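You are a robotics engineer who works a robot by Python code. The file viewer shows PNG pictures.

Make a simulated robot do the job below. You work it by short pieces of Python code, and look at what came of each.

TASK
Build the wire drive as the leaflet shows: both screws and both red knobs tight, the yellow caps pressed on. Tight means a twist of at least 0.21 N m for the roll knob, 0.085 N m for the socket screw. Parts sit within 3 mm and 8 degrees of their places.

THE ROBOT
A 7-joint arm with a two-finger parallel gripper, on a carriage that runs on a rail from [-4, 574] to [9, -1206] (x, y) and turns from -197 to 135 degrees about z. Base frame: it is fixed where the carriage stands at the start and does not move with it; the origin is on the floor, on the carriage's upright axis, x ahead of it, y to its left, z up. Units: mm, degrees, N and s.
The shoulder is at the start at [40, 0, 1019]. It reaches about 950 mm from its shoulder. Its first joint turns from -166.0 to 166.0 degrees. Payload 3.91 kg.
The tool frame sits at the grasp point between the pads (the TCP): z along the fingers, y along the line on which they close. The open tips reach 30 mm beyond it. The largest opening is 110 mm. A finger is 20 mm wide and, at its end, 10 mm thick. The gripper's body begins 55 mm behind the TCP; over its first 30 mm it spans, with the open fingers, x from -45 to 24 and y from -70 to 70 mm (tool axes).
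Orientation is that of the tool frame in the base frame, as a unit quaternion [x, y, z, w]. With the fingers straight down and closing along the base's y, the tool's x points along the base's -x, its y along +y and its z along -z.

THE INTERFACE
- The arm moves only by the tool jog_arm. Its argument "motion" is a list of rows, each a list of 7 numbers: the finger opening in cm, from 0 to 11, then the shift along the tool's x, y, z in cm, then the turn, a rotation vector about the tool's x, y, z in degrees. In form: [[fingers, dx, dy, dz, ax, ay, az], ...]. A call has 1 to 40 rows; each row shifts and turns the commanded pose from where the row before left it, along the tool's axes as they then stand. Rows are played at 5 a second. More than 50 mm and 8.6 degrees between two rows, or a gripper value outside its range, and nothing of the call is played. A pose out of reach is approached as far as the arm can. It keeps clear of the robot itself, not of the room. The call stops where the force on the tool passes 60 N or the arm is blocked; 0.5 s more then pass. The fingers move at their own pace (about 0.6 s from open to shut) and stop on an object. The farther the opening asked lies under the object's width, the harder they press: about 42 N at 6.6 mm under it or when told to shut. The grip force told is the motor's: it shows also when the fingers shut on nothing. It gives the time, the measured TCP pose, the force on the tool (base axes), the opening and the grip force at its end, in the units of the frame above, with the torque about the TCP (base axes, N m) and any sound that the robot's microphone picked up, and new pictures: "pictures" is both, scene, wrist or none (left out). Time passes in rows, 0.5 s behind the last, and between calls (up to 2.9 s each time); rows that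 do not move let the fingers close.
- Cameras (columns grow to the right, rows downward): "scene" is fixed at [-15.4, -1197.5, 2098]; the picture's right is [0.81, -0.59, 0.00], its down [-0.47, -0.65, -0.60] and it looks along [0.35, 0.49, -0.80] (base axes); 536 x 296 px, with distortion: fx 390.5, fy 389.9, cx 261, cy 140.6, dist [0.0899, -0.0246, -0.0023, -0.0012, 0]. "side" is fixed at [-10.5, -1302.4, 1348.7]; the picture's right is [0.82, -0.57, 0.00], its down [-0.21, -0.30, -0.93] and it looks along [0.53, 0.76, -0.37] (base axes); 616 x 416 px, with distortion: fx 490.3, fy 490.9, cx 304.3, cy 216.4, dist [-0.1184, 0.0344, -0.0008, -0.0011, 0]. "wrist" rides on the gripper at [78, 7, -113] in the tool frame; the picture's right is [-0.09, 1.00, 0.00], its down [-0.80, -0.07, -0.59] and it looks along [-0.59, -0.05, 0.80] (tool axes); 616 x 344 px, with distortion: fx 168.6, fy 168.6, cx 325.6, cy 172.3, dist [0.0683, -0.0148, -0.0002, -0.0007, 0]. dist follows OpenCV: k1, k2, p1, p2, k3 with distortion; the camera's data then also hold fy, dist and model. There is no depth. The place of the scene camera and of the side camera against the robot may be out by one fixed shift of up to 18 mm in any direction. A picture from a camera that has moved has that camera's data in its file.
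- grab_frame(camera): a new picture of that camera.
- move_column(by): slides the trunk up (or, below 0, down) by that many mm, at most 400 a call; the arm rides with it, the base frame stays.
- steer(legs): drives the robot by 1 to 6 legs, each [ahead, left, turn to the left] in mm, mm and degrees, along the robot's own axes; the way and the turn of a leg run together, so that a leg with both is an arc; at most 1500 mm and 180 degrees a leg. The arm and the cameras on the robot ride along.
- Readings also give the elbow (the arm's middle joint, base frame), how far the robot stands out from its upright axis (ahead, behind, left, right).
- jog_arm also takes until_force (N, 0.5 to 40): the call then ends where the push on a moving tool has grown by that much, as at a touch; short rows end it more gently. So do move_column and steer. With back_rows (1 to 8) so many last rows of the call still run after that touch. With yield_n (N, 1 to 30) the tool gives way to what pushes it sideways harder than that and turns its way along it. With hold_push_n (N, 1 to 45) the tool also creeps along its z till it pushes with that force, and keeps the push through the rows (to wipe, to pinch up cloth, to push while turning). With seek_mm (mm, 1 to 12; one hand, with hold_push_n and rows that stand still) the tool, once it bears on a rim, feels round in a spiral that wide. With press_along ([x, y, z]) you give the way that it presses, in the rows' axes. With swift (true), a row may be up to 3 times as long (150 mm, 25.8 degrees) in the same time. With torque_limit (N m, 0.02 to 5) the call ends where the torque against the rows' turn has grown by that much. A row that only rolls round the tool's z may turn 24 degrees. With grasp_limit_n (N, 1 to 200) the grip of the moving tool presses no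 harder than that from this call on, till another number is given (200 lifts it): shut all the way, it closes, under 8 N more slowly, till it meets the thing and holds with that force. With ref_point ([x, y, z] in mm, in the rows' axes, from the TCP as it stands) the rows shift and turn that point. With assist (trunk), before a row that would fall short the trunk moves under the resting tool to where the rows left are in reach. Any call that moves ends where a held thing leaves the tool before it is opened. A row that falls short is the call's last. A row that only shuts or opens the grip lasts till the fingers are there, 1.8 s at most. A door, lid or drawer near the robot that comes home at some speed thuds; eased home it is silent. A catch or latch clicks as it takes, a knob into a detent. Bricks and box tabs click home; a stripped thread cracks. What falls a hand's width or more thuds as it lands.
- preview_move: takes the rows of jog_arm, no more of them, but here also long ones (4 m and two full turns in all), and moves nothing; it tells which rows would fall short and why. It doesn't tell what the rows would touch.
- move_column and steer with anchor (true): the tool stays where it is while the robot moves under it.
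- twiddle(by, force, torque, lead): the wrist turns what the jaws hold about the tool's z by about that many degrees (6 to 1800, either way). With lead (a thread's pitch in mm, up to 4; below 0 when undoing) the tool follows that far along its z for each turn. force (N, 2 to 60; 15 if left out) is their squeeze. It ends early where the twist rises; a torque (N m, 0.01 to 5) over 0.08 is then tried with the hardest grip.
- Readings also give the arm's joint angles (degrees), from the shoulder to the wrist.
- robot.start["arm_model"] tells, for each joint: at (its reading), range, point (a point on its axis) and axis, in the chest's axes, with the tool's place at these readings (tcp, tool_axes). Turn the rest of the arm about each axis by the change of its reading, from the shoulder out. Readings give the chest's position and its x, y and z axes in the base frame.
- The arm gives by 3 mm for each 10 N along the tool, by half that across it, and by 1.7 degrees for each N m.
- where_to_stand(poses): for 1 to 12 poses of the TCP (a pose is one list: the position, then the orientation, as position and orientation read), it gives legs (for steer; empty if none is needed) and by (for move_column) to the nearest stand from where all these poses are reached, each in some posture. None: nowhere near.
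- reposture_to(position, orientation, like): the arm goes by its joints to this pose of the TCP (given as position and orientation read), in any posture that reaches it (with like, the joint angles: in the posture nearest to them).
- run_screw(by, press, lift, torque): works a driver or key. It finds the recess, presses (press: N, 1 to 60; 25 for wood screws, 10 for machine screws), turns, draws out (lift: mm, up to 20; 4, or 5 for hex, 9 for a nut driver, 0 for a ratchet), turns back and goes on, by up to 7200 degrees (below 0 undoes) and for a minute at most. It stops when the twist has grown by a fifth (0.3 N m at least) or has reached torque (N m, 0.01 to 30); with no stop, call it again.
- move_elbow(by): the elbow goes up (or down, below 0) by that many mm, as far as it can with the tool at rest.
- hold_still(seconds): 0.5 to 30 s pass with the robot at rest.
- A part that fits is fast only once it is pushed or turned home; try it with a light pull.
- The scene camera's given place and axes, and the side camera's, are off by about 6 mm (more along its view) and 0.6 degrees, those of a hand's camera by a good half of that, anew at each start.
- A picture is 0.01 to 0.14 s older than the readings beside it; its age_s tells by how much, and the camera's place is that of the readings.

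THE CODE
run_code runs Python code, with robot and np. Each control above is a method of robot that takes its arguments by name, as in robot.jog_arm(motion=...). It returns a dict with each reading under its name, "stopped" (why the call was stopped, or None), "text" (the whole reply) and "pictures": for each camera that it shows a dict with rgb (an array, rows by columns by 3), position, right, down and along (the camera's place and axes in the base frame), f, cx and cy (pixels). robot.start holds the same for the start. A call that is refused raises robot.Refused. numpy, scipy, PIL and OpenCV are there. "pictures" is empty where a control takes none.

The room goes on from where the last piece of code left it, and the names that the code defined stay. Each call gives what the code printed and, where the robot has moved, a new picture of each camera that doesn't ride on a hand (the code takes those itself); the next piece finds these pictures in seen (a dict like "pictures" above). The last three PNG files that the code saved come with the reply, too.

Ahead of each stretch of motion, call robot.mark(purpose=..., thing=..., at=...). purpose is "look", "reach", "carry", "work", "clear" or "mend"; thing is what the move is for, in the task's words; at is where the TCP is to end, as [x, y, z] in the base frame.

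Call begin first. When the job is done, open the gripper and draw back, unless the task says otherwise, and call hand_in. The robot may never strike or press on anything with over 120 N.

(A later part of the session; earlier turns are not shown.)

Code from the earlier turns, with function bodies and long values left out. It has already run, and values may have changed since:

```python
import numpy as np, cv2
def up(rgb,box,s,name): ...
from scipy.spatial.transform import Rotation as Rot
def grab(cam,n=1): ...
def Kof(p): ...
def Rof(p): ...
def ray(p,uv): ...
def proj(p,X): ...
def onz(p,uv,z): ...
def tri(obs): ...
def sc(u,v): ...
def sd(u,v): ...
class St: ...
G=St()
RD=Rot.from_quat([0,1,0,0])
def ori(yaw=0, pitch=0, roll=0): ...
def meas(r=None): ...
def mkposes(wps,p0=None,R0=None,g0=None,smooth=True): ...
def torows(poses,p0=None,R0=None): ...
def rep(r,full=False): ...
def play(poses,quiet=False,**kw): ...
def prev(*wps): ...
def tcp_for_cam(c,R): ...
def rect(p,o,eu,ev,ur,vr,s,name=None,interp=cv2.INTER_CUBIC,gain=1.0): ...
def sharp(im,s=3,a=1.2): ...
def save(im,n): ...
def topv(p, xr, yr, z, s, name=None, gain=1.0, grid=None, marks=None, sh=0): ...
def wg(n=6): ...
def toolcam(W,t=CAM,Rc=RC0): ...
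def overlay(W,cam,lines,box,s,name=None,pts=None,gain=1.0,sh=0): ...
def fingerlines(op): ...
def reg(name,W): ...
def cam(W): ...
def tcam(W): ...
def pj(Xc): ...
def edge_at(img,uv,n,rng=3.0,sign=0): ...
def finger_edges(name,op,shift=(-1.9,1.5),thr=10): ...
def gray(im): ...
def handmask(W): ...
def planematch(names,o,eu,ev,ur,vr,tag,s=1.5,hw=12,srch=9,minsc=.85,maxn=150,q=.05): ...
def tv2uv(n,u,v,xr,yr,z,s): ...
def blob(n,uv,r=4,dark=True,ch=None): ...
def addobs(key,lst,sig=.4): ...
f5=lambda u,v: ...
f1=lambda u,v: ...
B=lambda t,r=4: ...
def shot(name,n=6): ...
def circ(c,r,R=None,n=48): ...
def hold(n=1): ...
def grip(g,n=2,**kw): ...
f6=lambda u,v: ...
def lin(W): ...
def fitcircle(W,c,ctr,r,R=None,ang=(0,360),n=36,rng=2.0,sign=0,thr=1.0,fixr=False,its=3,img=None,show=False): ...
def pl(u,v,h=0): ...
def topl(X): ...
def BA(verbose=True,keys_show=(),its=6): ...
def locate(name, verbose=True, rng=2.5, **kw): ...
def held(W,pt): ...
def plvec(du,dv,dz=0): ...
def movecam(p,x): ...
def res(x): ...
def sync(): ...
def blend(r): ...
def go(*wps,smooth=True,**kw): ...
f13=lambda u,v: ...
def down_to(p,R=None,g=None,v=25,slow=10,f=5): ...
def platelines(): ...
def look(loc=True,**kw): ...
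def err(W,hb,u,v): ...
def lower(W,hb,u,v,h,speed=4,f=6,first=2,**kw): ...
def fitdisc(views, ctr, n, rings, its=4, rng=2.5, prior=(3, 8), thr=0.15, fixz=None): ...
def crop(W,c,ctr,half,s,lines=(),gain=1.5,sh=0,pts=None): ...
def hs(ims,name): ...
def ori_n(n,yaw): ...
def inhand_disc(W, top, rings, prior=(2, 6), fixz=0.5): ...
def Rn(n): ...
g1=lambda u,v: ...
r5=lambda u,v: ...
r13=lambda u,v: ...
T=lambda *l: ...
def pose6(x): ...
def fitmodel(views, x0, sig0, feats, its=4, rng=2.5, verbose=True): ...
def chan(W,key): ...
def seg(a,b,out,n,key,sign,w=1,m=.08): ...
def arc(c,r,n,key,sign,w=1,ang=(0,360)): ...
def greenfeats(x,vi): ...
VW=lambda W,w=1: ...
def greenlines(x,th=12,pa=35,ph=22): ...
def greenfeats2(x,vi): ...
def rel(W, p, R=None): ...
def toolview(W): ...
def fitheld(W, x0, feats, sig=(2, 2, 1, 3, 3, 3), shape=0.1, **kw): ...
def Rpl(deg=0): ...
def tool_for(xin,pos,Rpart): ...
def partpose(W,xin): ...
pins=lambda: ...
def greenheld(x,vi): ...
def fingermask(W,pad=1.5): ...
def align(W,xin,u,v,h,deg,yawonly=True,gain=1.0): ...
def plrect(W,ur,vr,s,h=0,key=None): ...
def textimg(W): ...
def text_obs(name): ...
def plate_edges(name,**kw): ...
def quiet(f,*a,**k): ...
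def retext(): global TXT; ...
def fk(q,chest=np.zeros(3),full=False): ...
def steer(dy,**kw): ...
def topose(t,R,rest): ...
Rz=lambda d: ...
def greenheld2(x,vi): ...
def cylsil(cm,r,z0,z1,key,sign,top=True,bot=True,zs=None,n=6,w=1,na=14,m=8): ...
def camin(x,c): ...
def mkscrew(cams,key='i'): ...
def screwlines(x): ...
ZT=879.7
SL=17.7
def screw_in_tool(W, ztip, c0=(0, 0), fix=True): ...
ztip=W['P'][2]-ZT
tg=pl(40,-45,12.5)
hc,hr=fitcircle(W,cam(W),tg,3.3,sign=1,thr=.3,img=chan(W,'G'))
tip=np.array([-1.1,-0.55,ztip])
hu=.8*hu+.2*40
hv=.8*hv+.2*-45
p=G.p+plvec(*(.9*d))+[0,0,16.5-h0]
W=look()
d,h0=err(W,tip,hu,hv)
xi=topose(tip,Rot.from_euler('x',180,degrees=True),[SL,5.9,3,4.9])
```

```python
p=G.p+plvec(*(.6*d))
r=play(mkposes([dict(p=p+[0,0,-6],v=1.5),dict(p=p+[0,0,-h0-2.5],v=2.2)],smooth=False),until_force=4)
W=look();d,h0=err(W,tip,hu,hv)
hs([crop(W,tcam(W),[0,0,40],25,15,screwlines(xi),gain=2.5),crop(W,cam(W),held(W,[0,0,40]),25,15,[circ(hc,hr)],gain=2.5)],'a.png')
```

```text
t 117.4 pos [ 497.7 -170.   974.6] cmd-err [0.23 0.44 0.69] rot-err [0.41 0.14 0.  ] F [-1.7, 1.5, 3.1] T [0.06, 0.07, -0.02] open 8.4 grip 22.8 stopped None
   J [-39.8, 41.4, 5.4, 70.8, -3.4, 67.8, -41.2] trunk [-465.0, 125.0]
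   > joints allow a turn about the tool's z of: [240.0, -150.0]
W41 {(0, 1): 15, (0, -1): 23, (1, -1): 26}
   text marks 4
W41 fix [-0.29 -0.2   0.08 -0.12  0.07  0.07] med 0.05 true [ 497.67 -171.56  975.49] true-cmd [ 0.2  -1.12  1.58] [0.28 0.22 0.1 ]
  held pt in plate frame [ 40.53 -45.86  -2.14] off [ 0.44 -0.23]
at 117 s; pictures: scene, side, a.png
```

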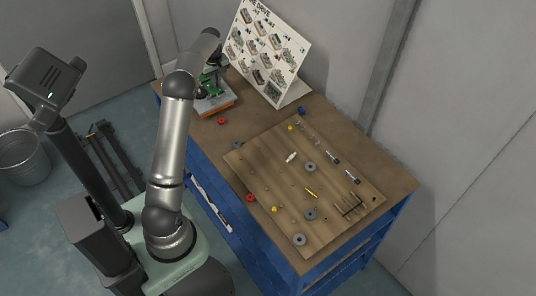

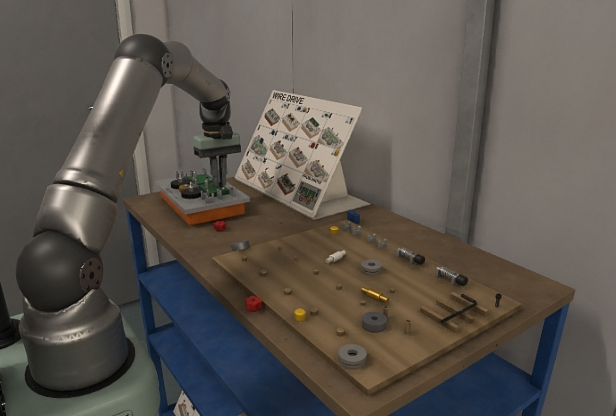

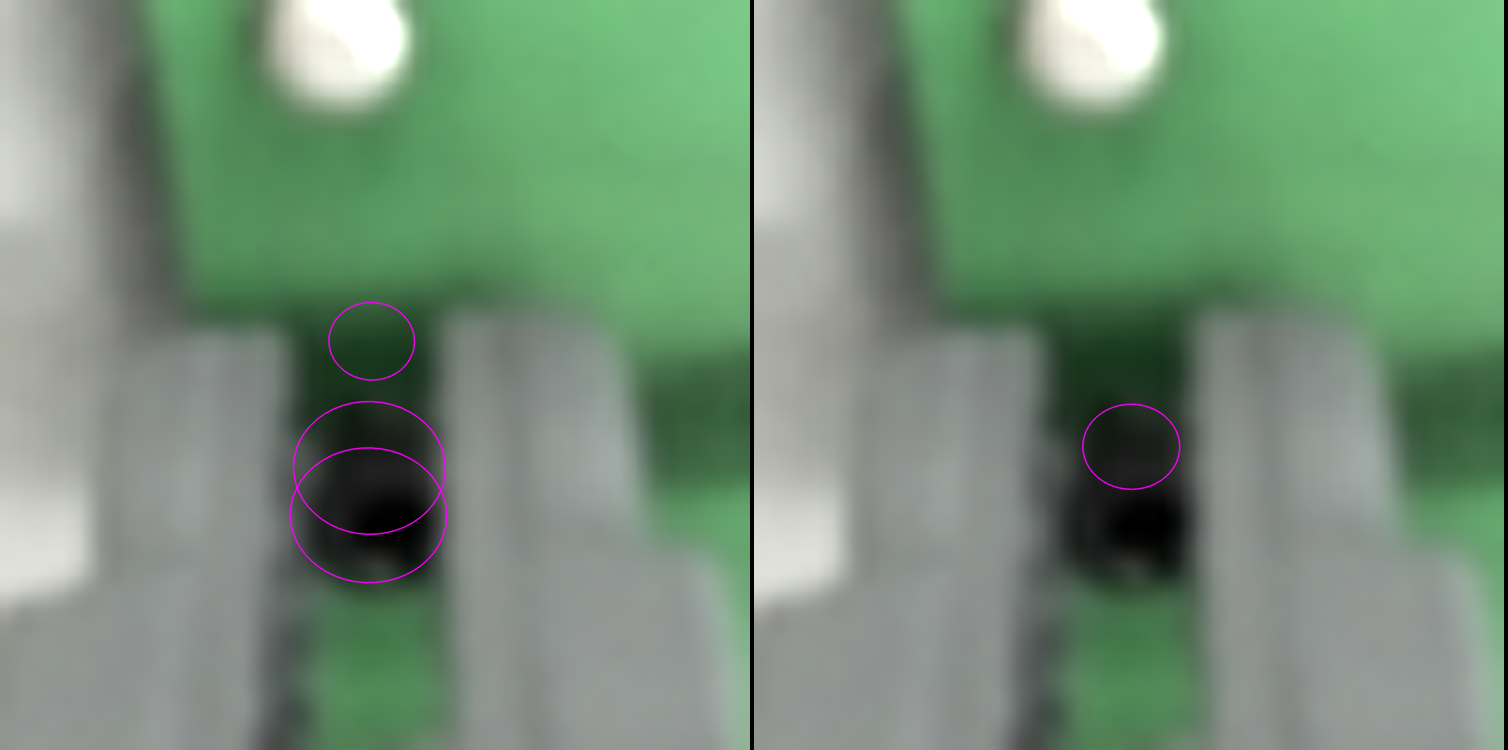

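```python
robot.mark(purpose='work',thing='socket screw',at=[498,-169,974])
def axis_err(W,u,v,z=26):
    e=topl(held(W,[0,0,z]));return np.array([u-e[0],v-e[1]]),e[2]
d,_=axis_err(W,40,-45);print(d)
Rv=ori(87)*W['Rr'].inv()*G.R
r=play([(G.p.copy(),G.R,1.8),(G.p+plvec(*(.8*d))+[0,0,1.0],Rv,1.8)])
W=look();d,_=axis_err(W,40,-45);print('axis err',d,'tips h',topl(held(W,[0,0,30]))[2])
def headfit(W,u,v,htop):
    c=cam(W);x0=np.r_[pl(u,v,htop),0,0,0,4.9]
    def feats(x,vi): return cylsil(camin(x,c),x[6],-6,0,'G',1,bot=False,n=4,na=16)
    x=fitmodel([(W,c,1,fingermask(W,.3))],x0,np.r_[.15,.15,4,.1,.1,.01,.1],feats,rng=3,verbose=False);print('  head top',topl(x[:3]),'r',x[6]);return x
xh=headfit(W,40,-45,23)
hs([crop(W,cam(W),pl(40,-45,20),25,15,[circ(xh[:3],4.9),circ(xh[:3]-[0,0,6],4.9)],gain=3),crop(W,cam(W),pl(40,-45,20),25,15,gain=3)],'a.png')
```

```text
[-0.09  2.09]
t 118.4 pos [ 497.6 -168.4  974.1] cmd-err [ 0.1   0.36 -0.81] rot-err [-0.22 -0.26  0.19] F [0.3, 0.8, 0.4] T [-0.04, 0.02, 0.0] open 18.5 grip 0.1 stopped None
   J [-40.6, 41.8, 4.9, 69.9, -4.2, 68.5, -40.5] trunk [-465.0, 125.0]
   > joints allow a turn about the tool's z of: [240.0, -150.0]
W42 {(0, 1): 14, (0, -1): 23, (1, -1): 23}
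   text marks 3
W42 fix [-0.03 -0.39  0.06 -0.13  0.04 -0.  ] med 0.07 true [ 497.66 -168.76  974.85] true-cmd [ 0.17  0.   -0.06] [-0.35 -0.12  0.22]
axis err [-0.2  -0.27] tips h 15.175565932060977
  head top [ 40.11 -45.    22.52] r 4.584121878921183
at 118 s; pictures: scene, side, a.png
```

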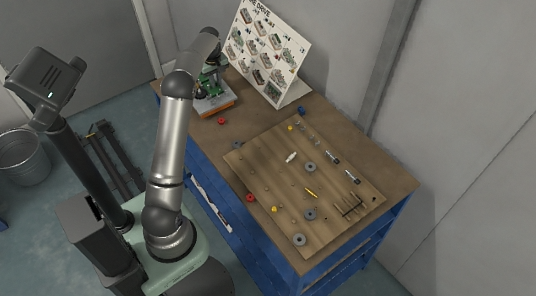

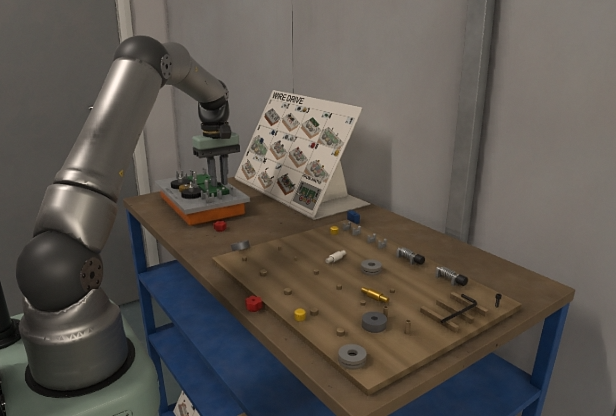

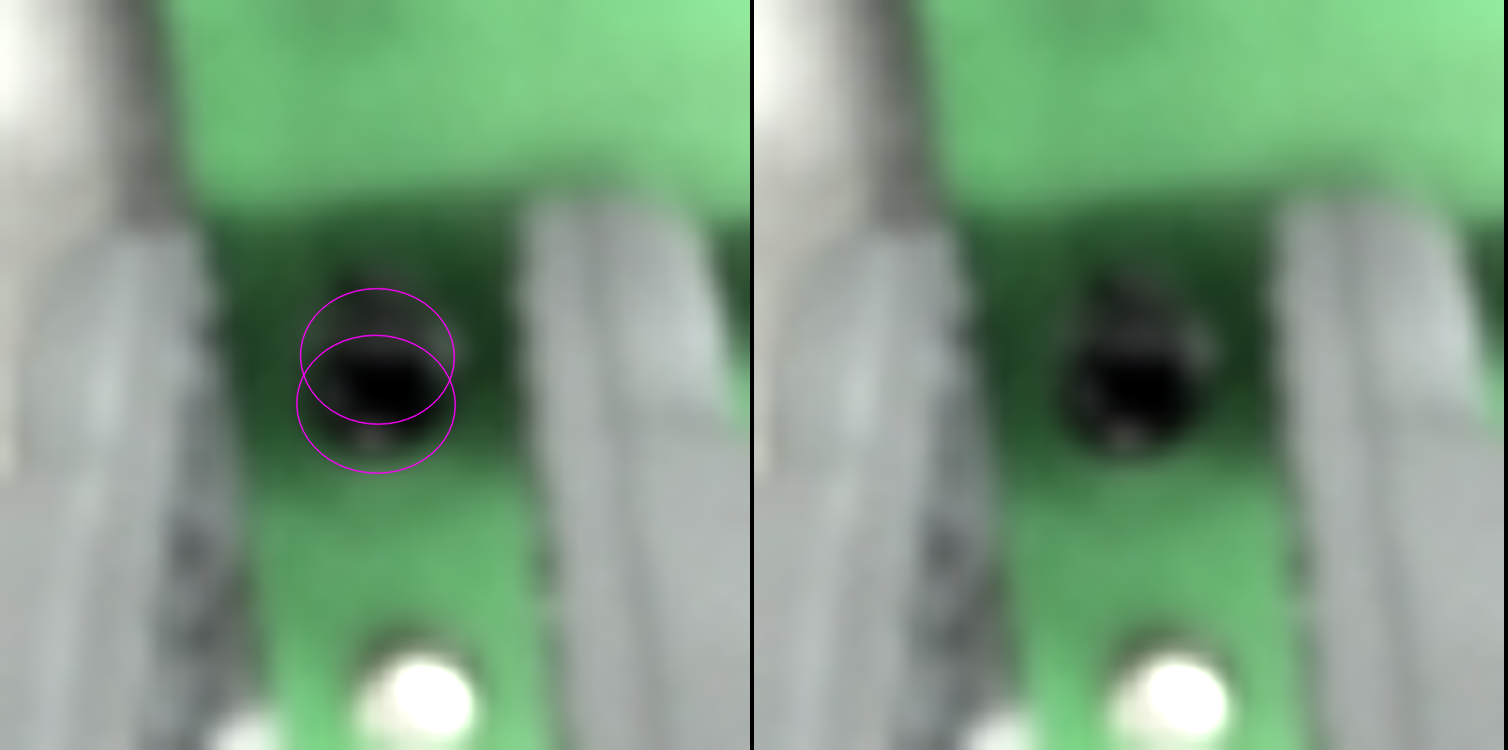

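```python
def twiddle(**kw):
    r=robot.twiddle(**kw);G.last=r;sync();G.g=r['opening']/10;rep(r);return r
r=twiddle(by=720,force=15,torque=0.13,lead=0.6)
W=look();d,_=axis_err(W,40,-45);print('axis err',d,'tips h',topl(held(W,[0,0,30]))[2], 'yaw',(W['Rr']*RD.inv()).as_euler('zyx',degrees=True))
xh=headfit(W,40,-45,20.5)
hs([crop(W,cam(W),pl(40,-45,20),25,15,[circ(xh[:3],4.9),circ(xh[:3]-[0,0,6],4.9)],gain=3),crop(W,cam(W),pl(40,-45,20),25,15,gain=3)],'a.png')
```

```text
t 154.0 pos [ 496.7 -168.4  973.2] cmd-err [0. 0. 0.] rot-err [0. 0. 0.] F [0.2, 0.3, -0.1] T [-0.02, 0.02, -0.01] open 15.5 grip 0.0 stopped None
   J [-55.8, 43.8, -22.3, 69.7, 16.3, 70.1, 128.1] trunk [-464.0, 126.0]
   > mean force: [-0.14, 0.03, -0.18]
   > fingers rolled: 720.0
   > strokes: 5
W43 {(0, 1): 17, (0, -1): 26, ('h', 1): 1}
   text marks 5
W43 fix [ 1.03  0.39 -0.78 -0.03  0.01  0.04] med 0.1 true [ 498.01 -168.49  972.59] true-cmd [ 1.31 -0.09 -0.61] [-0.04  0.   -0.01]
axis err [-0.14 -0.66] tips h 12.913274640925124 yaw [-93.82   0.5   -0.35]
  head top [ 40.67 -44.97  19.38] r 4.216990473571949
at 154 s; pictures: scene, side, a.png
```

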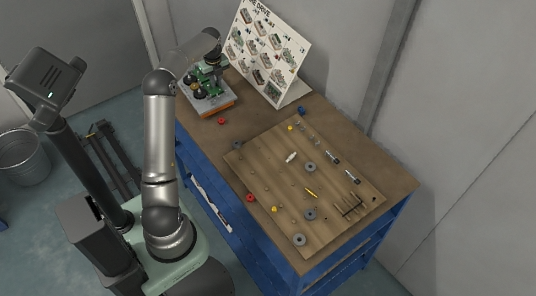

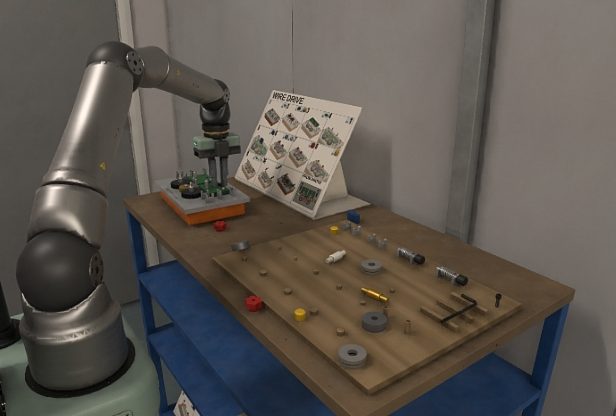

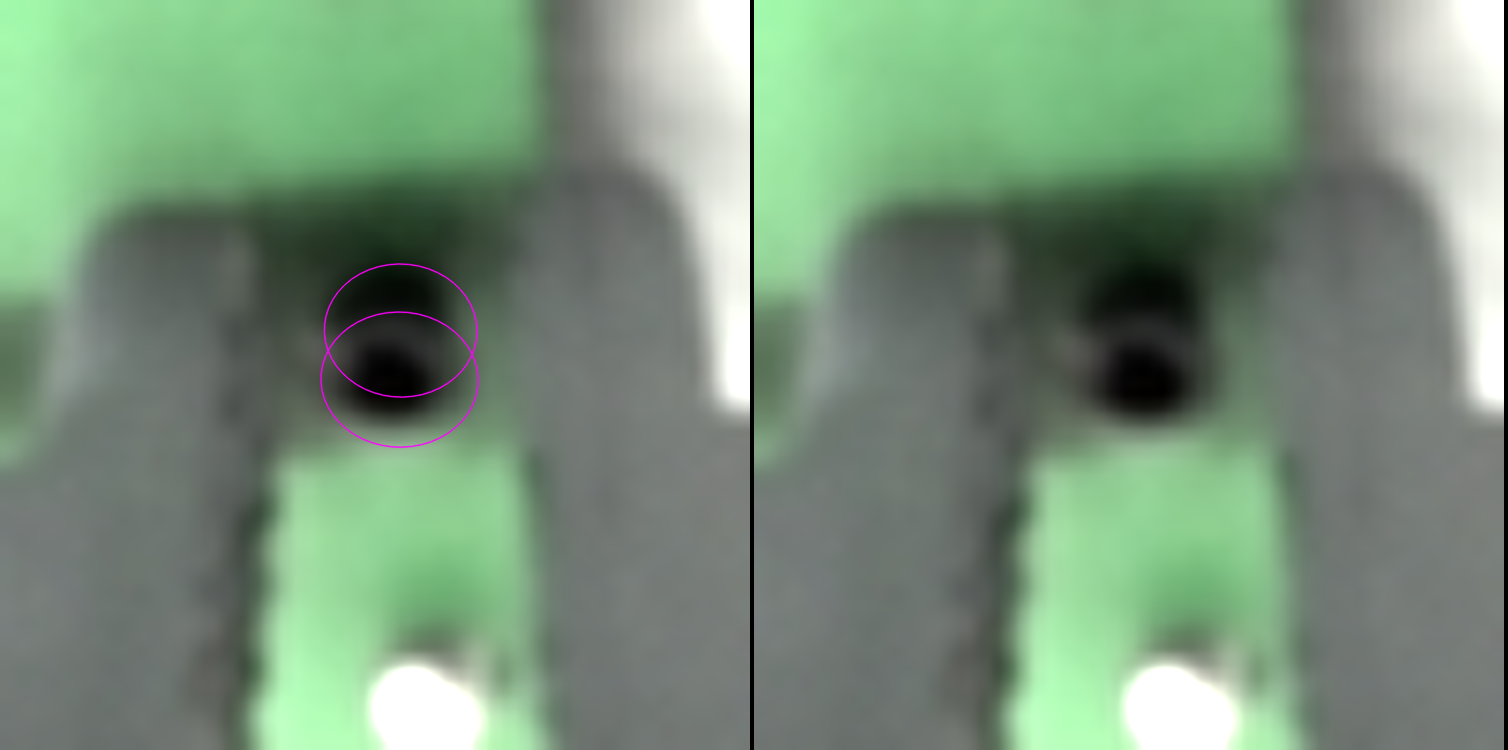

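```python
Rv=ori((G.R*RD.inv()).as_euler('zyx',degrees=True)[0])
dR=Rot.from_rotvec((Rv*W['Rr'].inv()).as_rotvec()*[.7,.7,0])
r=play([(G.p+plvec(*(.7*d))+[0,0,1.0],dR*G.R,G.g)])
W=look();d,_=axis_err(W,40,-45);th=topl(held(W,[0,0,30]))[2];print('axis err',d,'tips h',th)
if np.linalg.norm(d)<1 and 13.2<th<15.2:
    r=twiddle(by=720,force=15,torque=0.13,lead=0.1)
    W=look();d,_=axis_err(W,40,-45);print('axis err',d,'tips h',topl(held(W,[0,0,30]))[2], 'yaw',(W['Rr']*RD.inv()).as_euler('zyx',degrees=True))
    xh=headfit(W,40,-45,18.5)
hs([crop(W,cam(W),pl(40,-45,20),25,15,[circ(pl(40,-45,18.3),4.9),circ(pl(40,-45,12.3),4.9)],gain=2),crop(W,cam(W),pl(40,-45,20),25,15,gain=2)],'a.png')
```

```text
t 154.7 pos [ 498.5 -171.5  974.2] cmd-err [ 1.93 -2.64  0.  ] rot-err [ 0.15  0.09 -0.16] F [-0.1, -0.1, 0.4] T [-0.03, 0.01, 0.04] open 15.5 grip 0.1 stopped None
   J [-55.8, 43.4, -22.3, 70.4, 16.4, 69.4, 127.8] trunk [-464.0, 126.0]
   > joints allow a turn about the tool's z of: [50.0, -340.0]
W44 {(0, 1): 16, (0, -1): 26, ('h', 1): 1}
   text marks 5
W44 fix [-0.21  0.66 -0.87 -0.02  0.07  0.15] med 0.13 true [ 498.36 -169.79  973.03] true-cmd [ 1.79 -0.93 -1.17] [0.1  0.11 0.03]
axis err [-0.67  0.44] tips h 13.358276143910075
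t 195.4 pos [ 496.  -169.6  972.3] cmd-err [0. 0. 0.] rot-err [0. 0. 0.] F [0.5, 0.8, 0.7] T [-0.03, 0.01, 0.01] open 15.4 grip 0.1 stopped None
   J [-53.9, 43.1, -18.7, 70.2, 13.6, 69.1, 130.3] trunk [-465.0, 125.0]
   > mean force: [0.06, -0.24, 0.19]
   > fingers rolled: 720.0
   > strokes: 5
W45 {(0, 1): 17, (0, -1): 26, ('h', 1): 1}
   text marks 5
W45 fix [ 0.84  0.38 -0.74 -0.04  0.08  0.14] med 0.13 true [ 497.92 -168.66  972.09] true-cmd [ 1.92  0.94 -0.21] [-0.05  0.05  0.16]
axis err [-0.15 -0.59] tips h 12.41785095692876 yaw [-94.38   0.29  -0.12]
  head top [ 40.44 -44.98  17.07] r 4.266046780676889
at 195 s; pictures: scene, side, a.png
```

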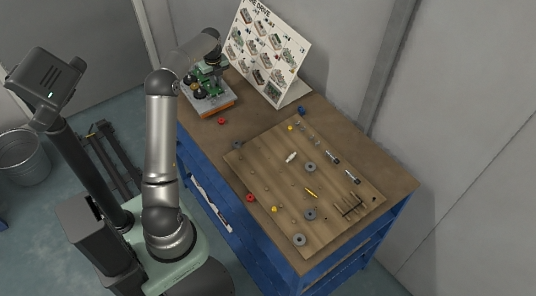

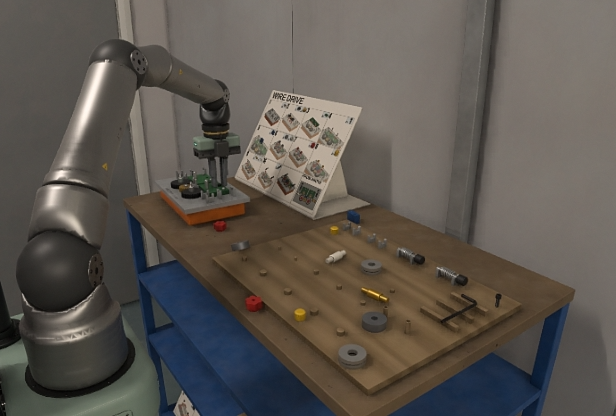

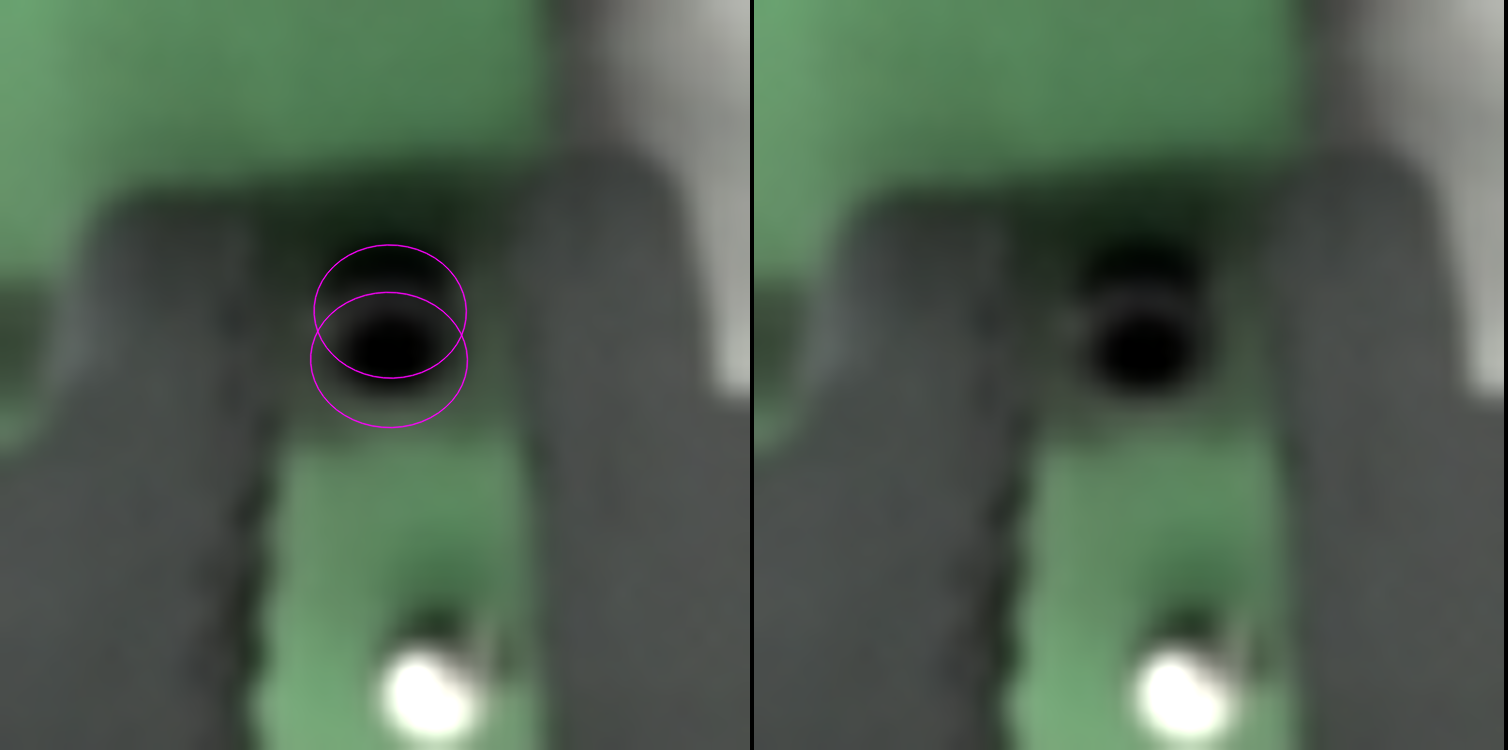

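```python
r=play([(G.p+[0,0,1.0],G.R,G.g)])
W=look();d,_=axis_err(W,40,-45);th=topl(held(W,[0,0,30]))[2];print('axis err',d,'tips h',th)
if np.linalg.norm(d)<1.1 and 12.6<th<14.5:
    r=twiddle(by=540,force=30,torque=0.13,lead=0.05)
    W=look();d,_=axis_err(W,40,-45);print('axis err',d,'tips h',topl(held(W,[0,0,30]))[2], 'yaw',(W['Rr']*RD.inv()).as_euler('zyx',degrees=True))
    xh=headfit(W,40,-45,17)
hs([crop(W,cam(W),pl(40,-45,20),25,15,[circ(pl(40,-45,17.3),4.6),circ(pl(40,-45,12.3),4.6)],gain=2),crop(W,cam(W),pl(40,-45,20),25,15,gain=2)],'a.png')
```

```text
t 195.9 pos [ 497.4 -169.1  973.1] cmd-err [ 1.4  0.5 -0.2] rot-err [0. 0. 0.] F [-0.2, -0.7, 0.3] T [0.02, 0.0, -0.03] open 15.4 grip 0.1 stopped None
   J [-53.8, 43.0, -18.7, 70.1, 13.6, 69.2, 130.2] trunk [-465.0, 125.0]
   > joints allow a turn about the tool's z of: [50.0, -340.0]
W46 {(0, 1): 17, (0, -1): 26, ('h', 1): 1}
   text marks 5
W46 fix [ 0.54  0.34 -0.68 -0.01  0.01  0.08] med 0.12 true [ 498.61 -169.38  973.02] true-cmd [ 2.61  0.22 -0.28] [-0.03  0.02  0.12]
axis err [-0.9   0.07] tips h 13.346568878709832
t 227.7 pos [ 497.7 -167.4  974.1] cmd-err [0. 0. 0.] rot-err [0. 0. 0.] F [-0.1, -0.6, -0.7] T [0.01, -0.01, 0.02] open 15.6 grip 0.1 stopped the twist at the wrist rose to the torque asked for
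   J [-34.6, 43.0, 15.3, 69.2, -11.1, 69.8, -11.5] trunk [-465.0, 125.0]
   > mean force: [0.08, -0.24, 0.12]
   > fingers rolled: 255.0
   > strokes: 4
   > stopped: the twist at the wrist rose to the torque asked for
W47 {(0, 1): 12, (0, -1): 32, (1, -1): 13}
   text marks 5
W47 fix [ 0.1  -0.9  -0.09 -0.02  0.05 -0.04] med 0.07 true [ 498.07 -168.54  974.49] true-cmd [ 0.37 -1.14  0.39] [-0.02  0.06 -0.  ]
axis err [-0.24 -0.54] tips h 14.81749353220016 yaw [62.26  0.43 -0.51]
  head top [ 39.19 -45.03  13.64] r 4.878023613859752
at 228 s; pictures: scene, side, a.png
```

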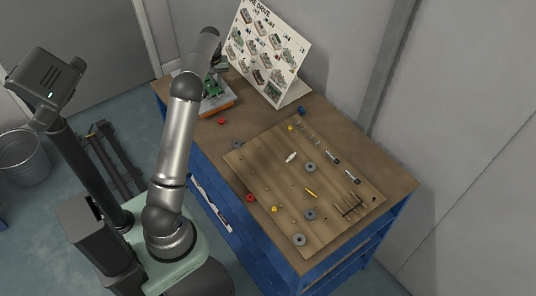

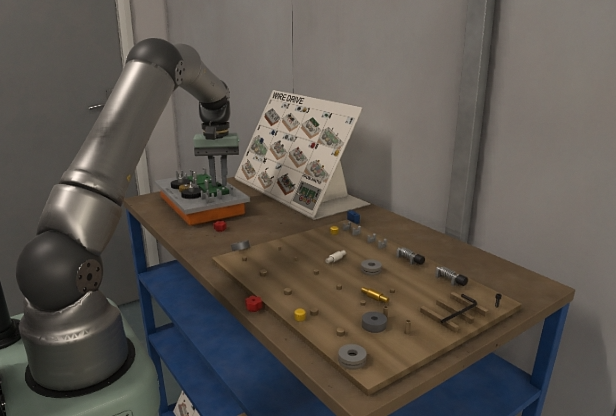

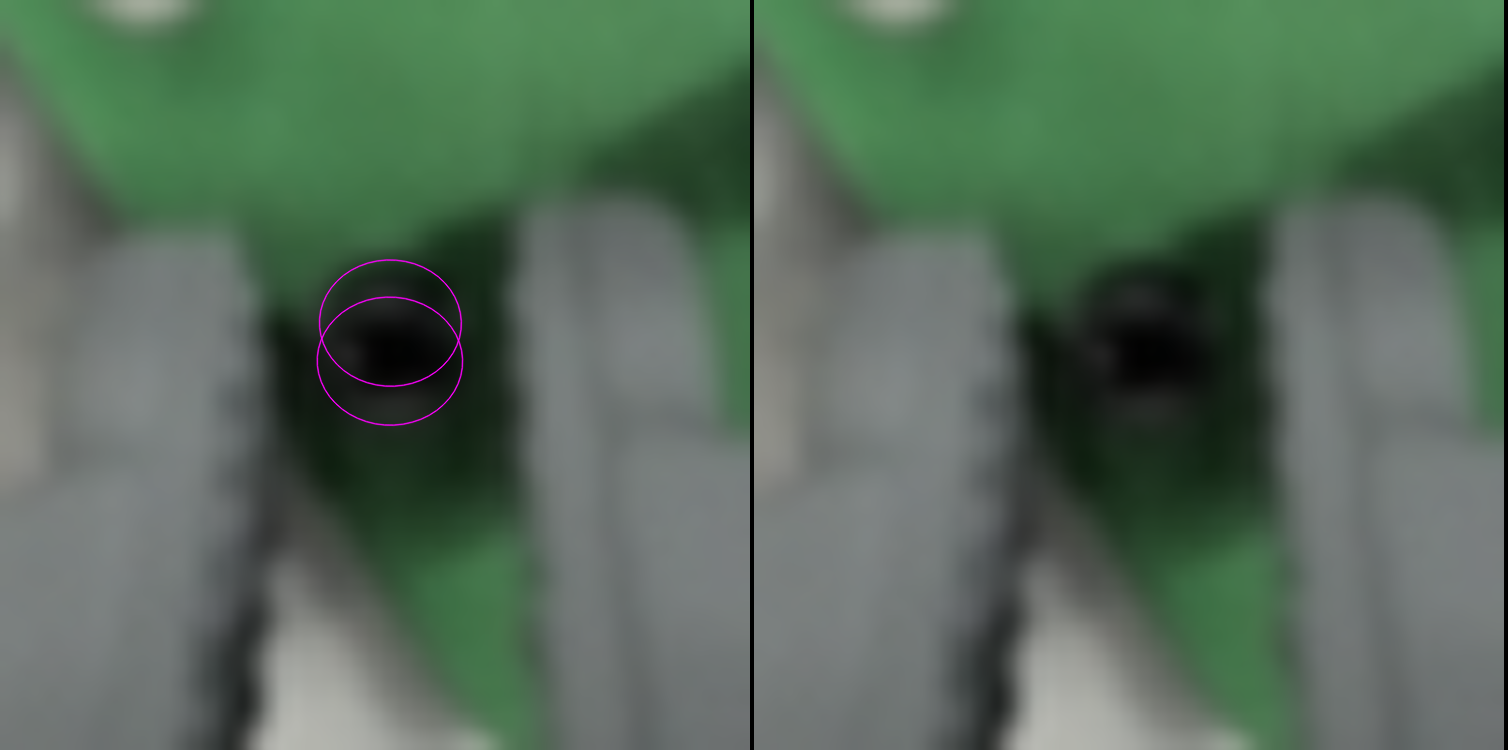

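```python
def zroll(deg,step): 
    n=int(np.ceil(abs(deg)/step));return [(G.p.copy(),G.R*Rot.from_euler('z',deg*(i+1)/n,degrees=True),G.g) for i in range(n)]
def yawof(r=None): return (meas(r)[1]*RD.inv()).as_euler('zyx',degrees=True)[0]
r=play([(G.p+[0,0,-1.0],G.R,G.g),(G.p+[0,0,-1.0],G.R,0),(G.p+[0,0,-1.0],G.R,0),(G.p+[0,0,-1.0],G.R,0)],grasp_limit_n=200)
y0=yawof();j0=r['joint angles'][6]
r=play(zroll(16,1.0),torque_limit=0.12)
print('turned',y0-yawof(),r['joint angles'][6]-j0)
r=robot.hold_still(seconds=0.5);print(r['text'])
```

```text
t 228.8 pos [ 497.7 -167.4  973.9] cmd-err [0.  0.  0.8] rot-err [0. 0. 0.] F [-0.2, 0.6, 2.7] T [0.02, 0.0, -0.01] open 7.7 grip 41.9 stopped None
   J [-34.7, 43.0, 15.3, 69.2, -11.2, 69.8, -11.6] trunk [-465.0, 125.0]
   > mean force: [0.26, 0.13, 2.51]
   > joints allow a turn about the tool's z of: [210.0, -180.0]
t 229.6 pos [ 497.7 -167.4  973.9] cmd-err [0.  0.  0.8] rot-err [ 0.15  0.03 16.  ] F [0.0, -0.4, -0.8] T [-0.03, -0.07, -0.01] open 7.7 grip 42.2 stopped stopped in row 2: the torque grew by the amount asked; the commanded pose is now the measured one
   J [-34.7, 43.0, 15.3, 69.3, -11.2, 69.7, -11.5] trunk [-465.0, 125.0]
   > joints allow a turn about the tool's z of: [210.0, -180.0]
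   > stopped in row 2: the torque grew by the amount asked; the commanded pose is now the measured one
turned 0.0005630551617059609 0.09999999999999964
time: 230.1
position: [497.7, -167.4, 973.9]
orientation: [-0.517, 0.856, -0.002, -0.004]
wrist_force: [0.0, 0.2, 0.2]
mean force: [0.28, 0.46, 0.37]
wrist_torque: [-0.03, 0.03, 0.05]
opening: 7.7
grip_force: 41.8
joint angles: [-34.7, 43.0, 15.3, 69.3, -11.2, 69.7, -11.6]
elbow: [268.4, -431.2, 1274.5]
trunk travel left (down, up): [-465.0, 125.0]
robot x, y, heading: [5.2, -604.2, 0.5]
stands out: [560.0, 209.0, 1391.0, 810.0]
chest position: [4.3, -606.6, 1019.3]
chest axes: [[0.9999, 0.0129, 0.0], [-0.0129, 0.9999, 0.0], [0.0, 0.0, 1.0]]
at 230 s; pictures: scene, side
```

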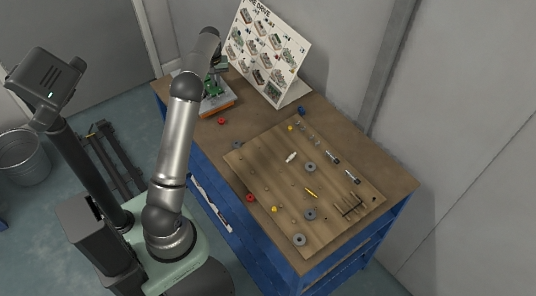

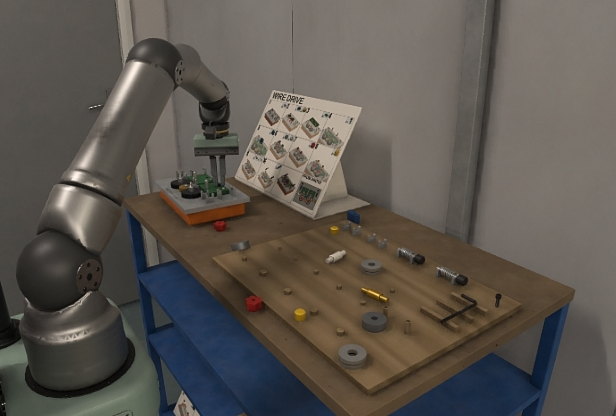

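```python
robot.mark(purpose='clear',thing='socket screw',at=[498,-169,1020])
r=grip(1.8,1);p=G.p.copy()
ps=np.array([662,-905.5,ZT+12+SL-.7+30])
robot.mark(purpose='reach',thing='socket screw',at=[round(v) for v in ps])
wps=[dict(p=p+[0,0,35],v=18),dict(p=[505,-230,1025],R=ori(60)),dict(p=[645,-835,1010],g=2.4),dict(p=ps+[0,0,26],R=ori(55),v=25)]
r=go(*wps)
W=look(False);Ws2=W
b=np.r_[ps[:2],ZT+12]
vs=[(W,cam(W),1,fingermask(W))]
xs=fitmodel(vs,np.r_[b,0,0,0,17.5,5.6,2.8,4.6],np.r_[4,4,.1,.1,.1,.01,.2,.2,.1,.1],mkscrew([v[1] for v in vs]),rng=4,its=6)
hs([crop(W,cam(W),b+[0,0,15],40,10,screwlines(xs),gain=1.5),overlay(W,cam(W),[],(100,0,560,210),1.7)],'a.png')
```

```text
t 230.7 pos [ 497.6 -167.4  973.9] cmd-err [-0.1  0.   0. ] rot-err [0. 0. 0.] F [-0.1, 0.7, -1.1] T [0.01, 0.03, -0.03] open 17.8 grip 0.2 stopped None
   J [-34.7, 42.9, 15.3, 69.3, -11.2, 69.7, -11.6] trunk [-465.0, 125.0]
   > mean force: [-0.07, -0.09, -0.29]
   > joints allow a turn about the tool's z of: [210.0, -180.0]
t 236.2 pos [ 658.6 -908.   967.7] cmd-err [-3.4 -2.5  3. ] rot-err [0.   0.   0.03] F [0.0, -1.0, 0.5] T [-0.01, -0.03, 0.02] open 23.5 grip 0.1 stopped None
   J [28.8, 52.8, 4.5, 50.8, -3.8, 76.5, -79.6] trunk [-465.0, 125.0]
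   > joints allow a turn about the tool's z of: [270.0, -100.0]
fit [ 663.23 -903.9   891.7     0.     -0.     -0.     15.7     5.6     3.66    4.96] 
  sd [0.21 0.24 0.1  0.1  0.1  0.01 0.69 0.2  0.11 0.1 ] N 46 med 0.07
at 236 s; pictures: scene, side, a.png
```

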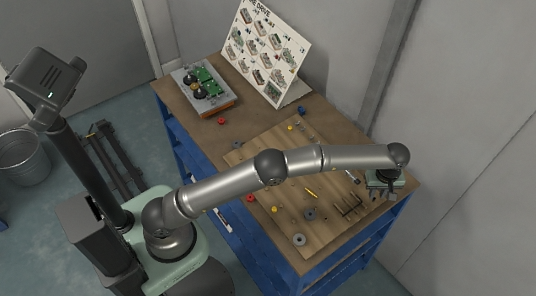

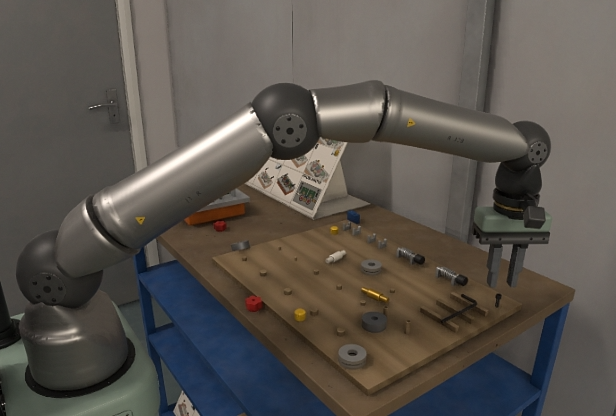

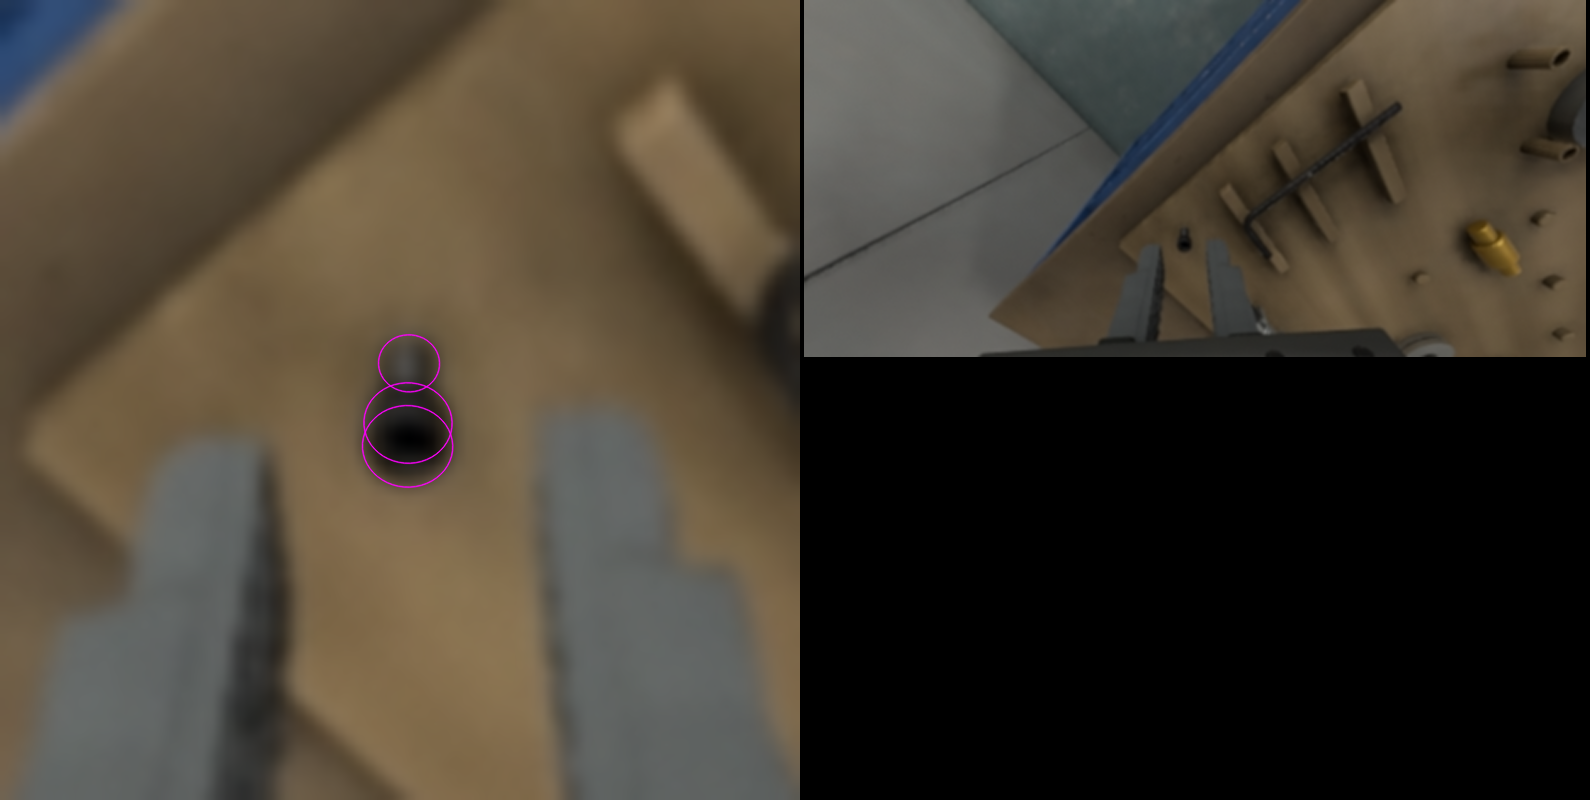

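```python
def socket_xy(W,guess,c=None):
    c=c or cam(W);uv=blob(W['name'],proj(c,guess)[0],3.5);return onz(c,uv,guess[2]),uv
ZTR=891.5;SL=16
sx,_=socket_xy(W,np.r_[xs[:2],ZTR+20.6]);print(sx,xs[:2])
ps=np.r_[.5*(sx[:2]+xs[:2]),ZTR+15.3+30];p_,R_=rel(W,ps,ori(55));p_[:2]=G.p[:2]+.85*(p_-G.p)[:2]
r=play(mkposes([dict(p=p_+[0,0,11],R=R_,v=9,g=2.0),dict(p=p_,v=5)]),until_force=3)
W=look(False);ztip=W['P'][2]-ZTR
st,uv=socket_xy(W,np.array([0,0,ztip-20.6]),tcam(W));print('socket in tool',st,'ztip',ztip)
if np.abs(st[:2]).max()>1.0:
    r=play([(G.p+W['Rr'].apply([.7*st[0],.7*st[1],0]),G.R,G.g)]);W=look(False);ztip=W['P'][2]-ZTR
    st,uv=socket_xy(W,np.array([0,0,ztip-20.6]),tcam(W));print('socket in tool',st,'ztip',ztip)
im0=crop(W,tcam(W),[0,0,30],25,14,gain=2)
if np.abs(st[:2]).max()<1.3:
    r=play([(G.p.copy(),G.R,1.4),(G.p.copy(),G.R,0),(G.p.copy(),G.R,0)],grasp_limit_n=200)
    W=look(False);st,uv=socket_xy(W,np.array([0,0,ztip-20.6]),tcam(W));print('socket in tool',st)
xi=topose(np.r_[st[:2],ztip],Rot.from_euler('x',180,degrees=True),[16,5,2.6,4.4])
hs([im0,crop(W,tcam(W),[0,0,30],25,14,screwlines(xi),gain=2)],'a.png')
```

```text
[ 662.68 -903.98  912.1 ] [ 663.23 -903.9 ]
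t 238.3 pos [ 662.2 -903.3  933.5] cmd-err [-1.33  0.05 -1.75] rot-err [-0.11  0.25 -0.15] F [0.4, 0.2, 0.4] T [0.02, -0.01, 0.01] open 20.2 grip 0.0 stopped None
   J [28.4, 54.4, 4.4, 52.9, -3.9, 72.8, -78.7] trunk [-465.0, 125.0]
   > joints allow a turn about the tool's z of: [270.0, -100.0]
socket in tool [-0.67 -0.12 22.01] ztip 42.608827130299915
t 239.1 pos [ 662.2 -903.3  933.4] cmd-err [-1.33  0.05 -1.85] rot-err [-0.11  0.25 -0.15] F [-0.2, -0.6, 0.0] T [0.0, -0.01, -0.01] open 8.1 grip 42.2 stopped None
   J [28.4, 54.4, 4.4, 52.9, -3.9, 72.8, -78.7] trunk [-465.0, 125.0]
   > mean force: [0.1, 0.06, 0.15]
   > joints allow a turn about the tool's z of: [270.0, -100.0]
socket in tool [-0.49 -0.58 22.01]
at 239 s; pictures: scene, side, a.png
```

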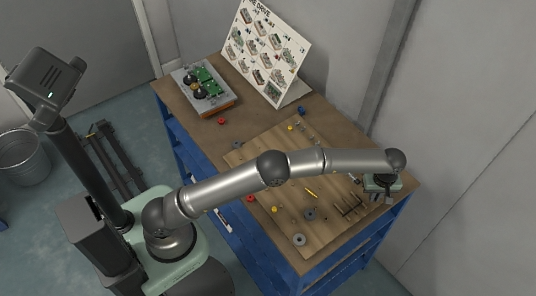

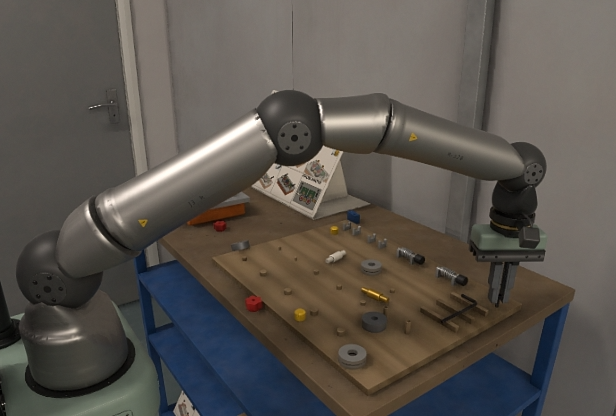

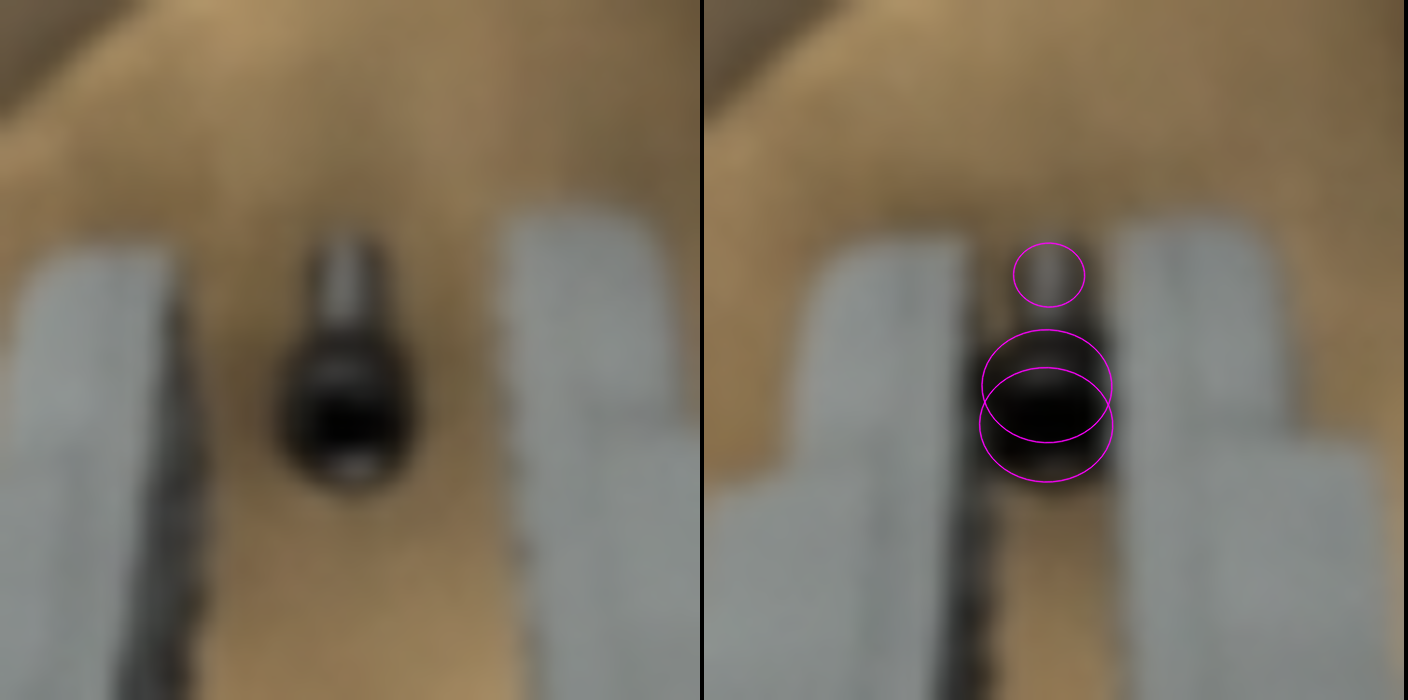

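```python
tg=pl(40,45,12.3)
robot.mark(purpose='carry',thing='socket screw',at=[round(tg[0]),round(tg[1]),973])
p=G.p.copy()
r=go(dict(p=p+[-2,0,35],v=15),dict(p=[630,-830,1020]),dict(p=[580,-640,1030],R=ori(65)))
steer(140)
r=go(dict(p=[515,-150,1030],R=ori(85)),dict(p=tg+[0,0,ztip+30],R=ori(87),v=22))
W=look()
hc,hr=fitcircle(W,cam(W),tg,3.3,sign=1,thr=.3,img=chan(W,'G'));print('hole in plate frame',topl(hc))
tip=np.array([0,-.3,ztip]);xi=topose(tip,Rot.from_euler('x',180,degrees=True),[16,5,2.7,4.5]);err(W,tip,40,45)
hs([crop(W,tcam(W),[0,0,40],30,12,screwlines(xi),gain=2),crop(W,cam(W),tg+[0,0,20],30,12,[circ(hc,hr)],gain=2)],'a.png')
```

```text
t 242.0 pos [ 581.1 -642.3 1030. ] cmd-err [ 1.1 -2.3  0. ] rot-err [ 0.07  0.32 -0.16] F [0.2, -0.2, 0.3] T [-0.01, 0.02, -0.04] open 8.1 grip 41.7 stopped None
   J [12.3, 25.2, 10.4, 89.3, -4.8, 66.4, -65.0] trunk [-465.0, 125.0]
   > joints allow a turn about the tool's z of: [290.0, -150.0]
t 243.6 pos [ 580.2 -502.2 1032.5] cmd-err [0. 0. 0.] rot-err [0. 0. 0.] F [-1.9, 0.2, -0.6] T [0.02, -0.01, 0.02] open 8.1 grip 42.2 stopped None
   J [12.2, 25.0, 10.4, 89.5, -4.9, 65.9, -64.9] trunk [-465.0, 125.0]
   base [3.2, -462.6, 0.6]
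t 247.4 pos [ 503.8  -78.6 1013.6] cmd-err [ 0.81  0.86 -0.98] rot-err [ 0.09  0.24 -0.32] F [0.0, 0.4, -0.7] T [0.04, 0.02, -0.04] open 8.1 grip 42.0 stopped None
   J [-26.0, 36.8, 21.6, 75.0, -13.3, 70.7, -37.9] trunk [-465.0, 125.0]
   > joints allow a turn about the tool's z of: [250.0, -150.0]
W51 {(0, 1): 19, (0, -1): 28, (1, 1): 9}
   text marks 4
W51 fix [ 0.46 -0.07 -0.46  0.11 -0.01 -0.  ] med 0.07 true [ 503.95  -78.75 1013.44] true-cmd [ 0.56  0.28 -0.65] [ 0.2   0.12 -0.13]
circle [502.79 -79.63 941.98] r 3.32 n 36 mad 0.01
hole in plate frame [39.81 44.82 12.3 ]
  held pt in plate frame [41.03 45.94 41.16] off [1.03 0.94]
at 247 s; pictures: scene, side, a.png
```

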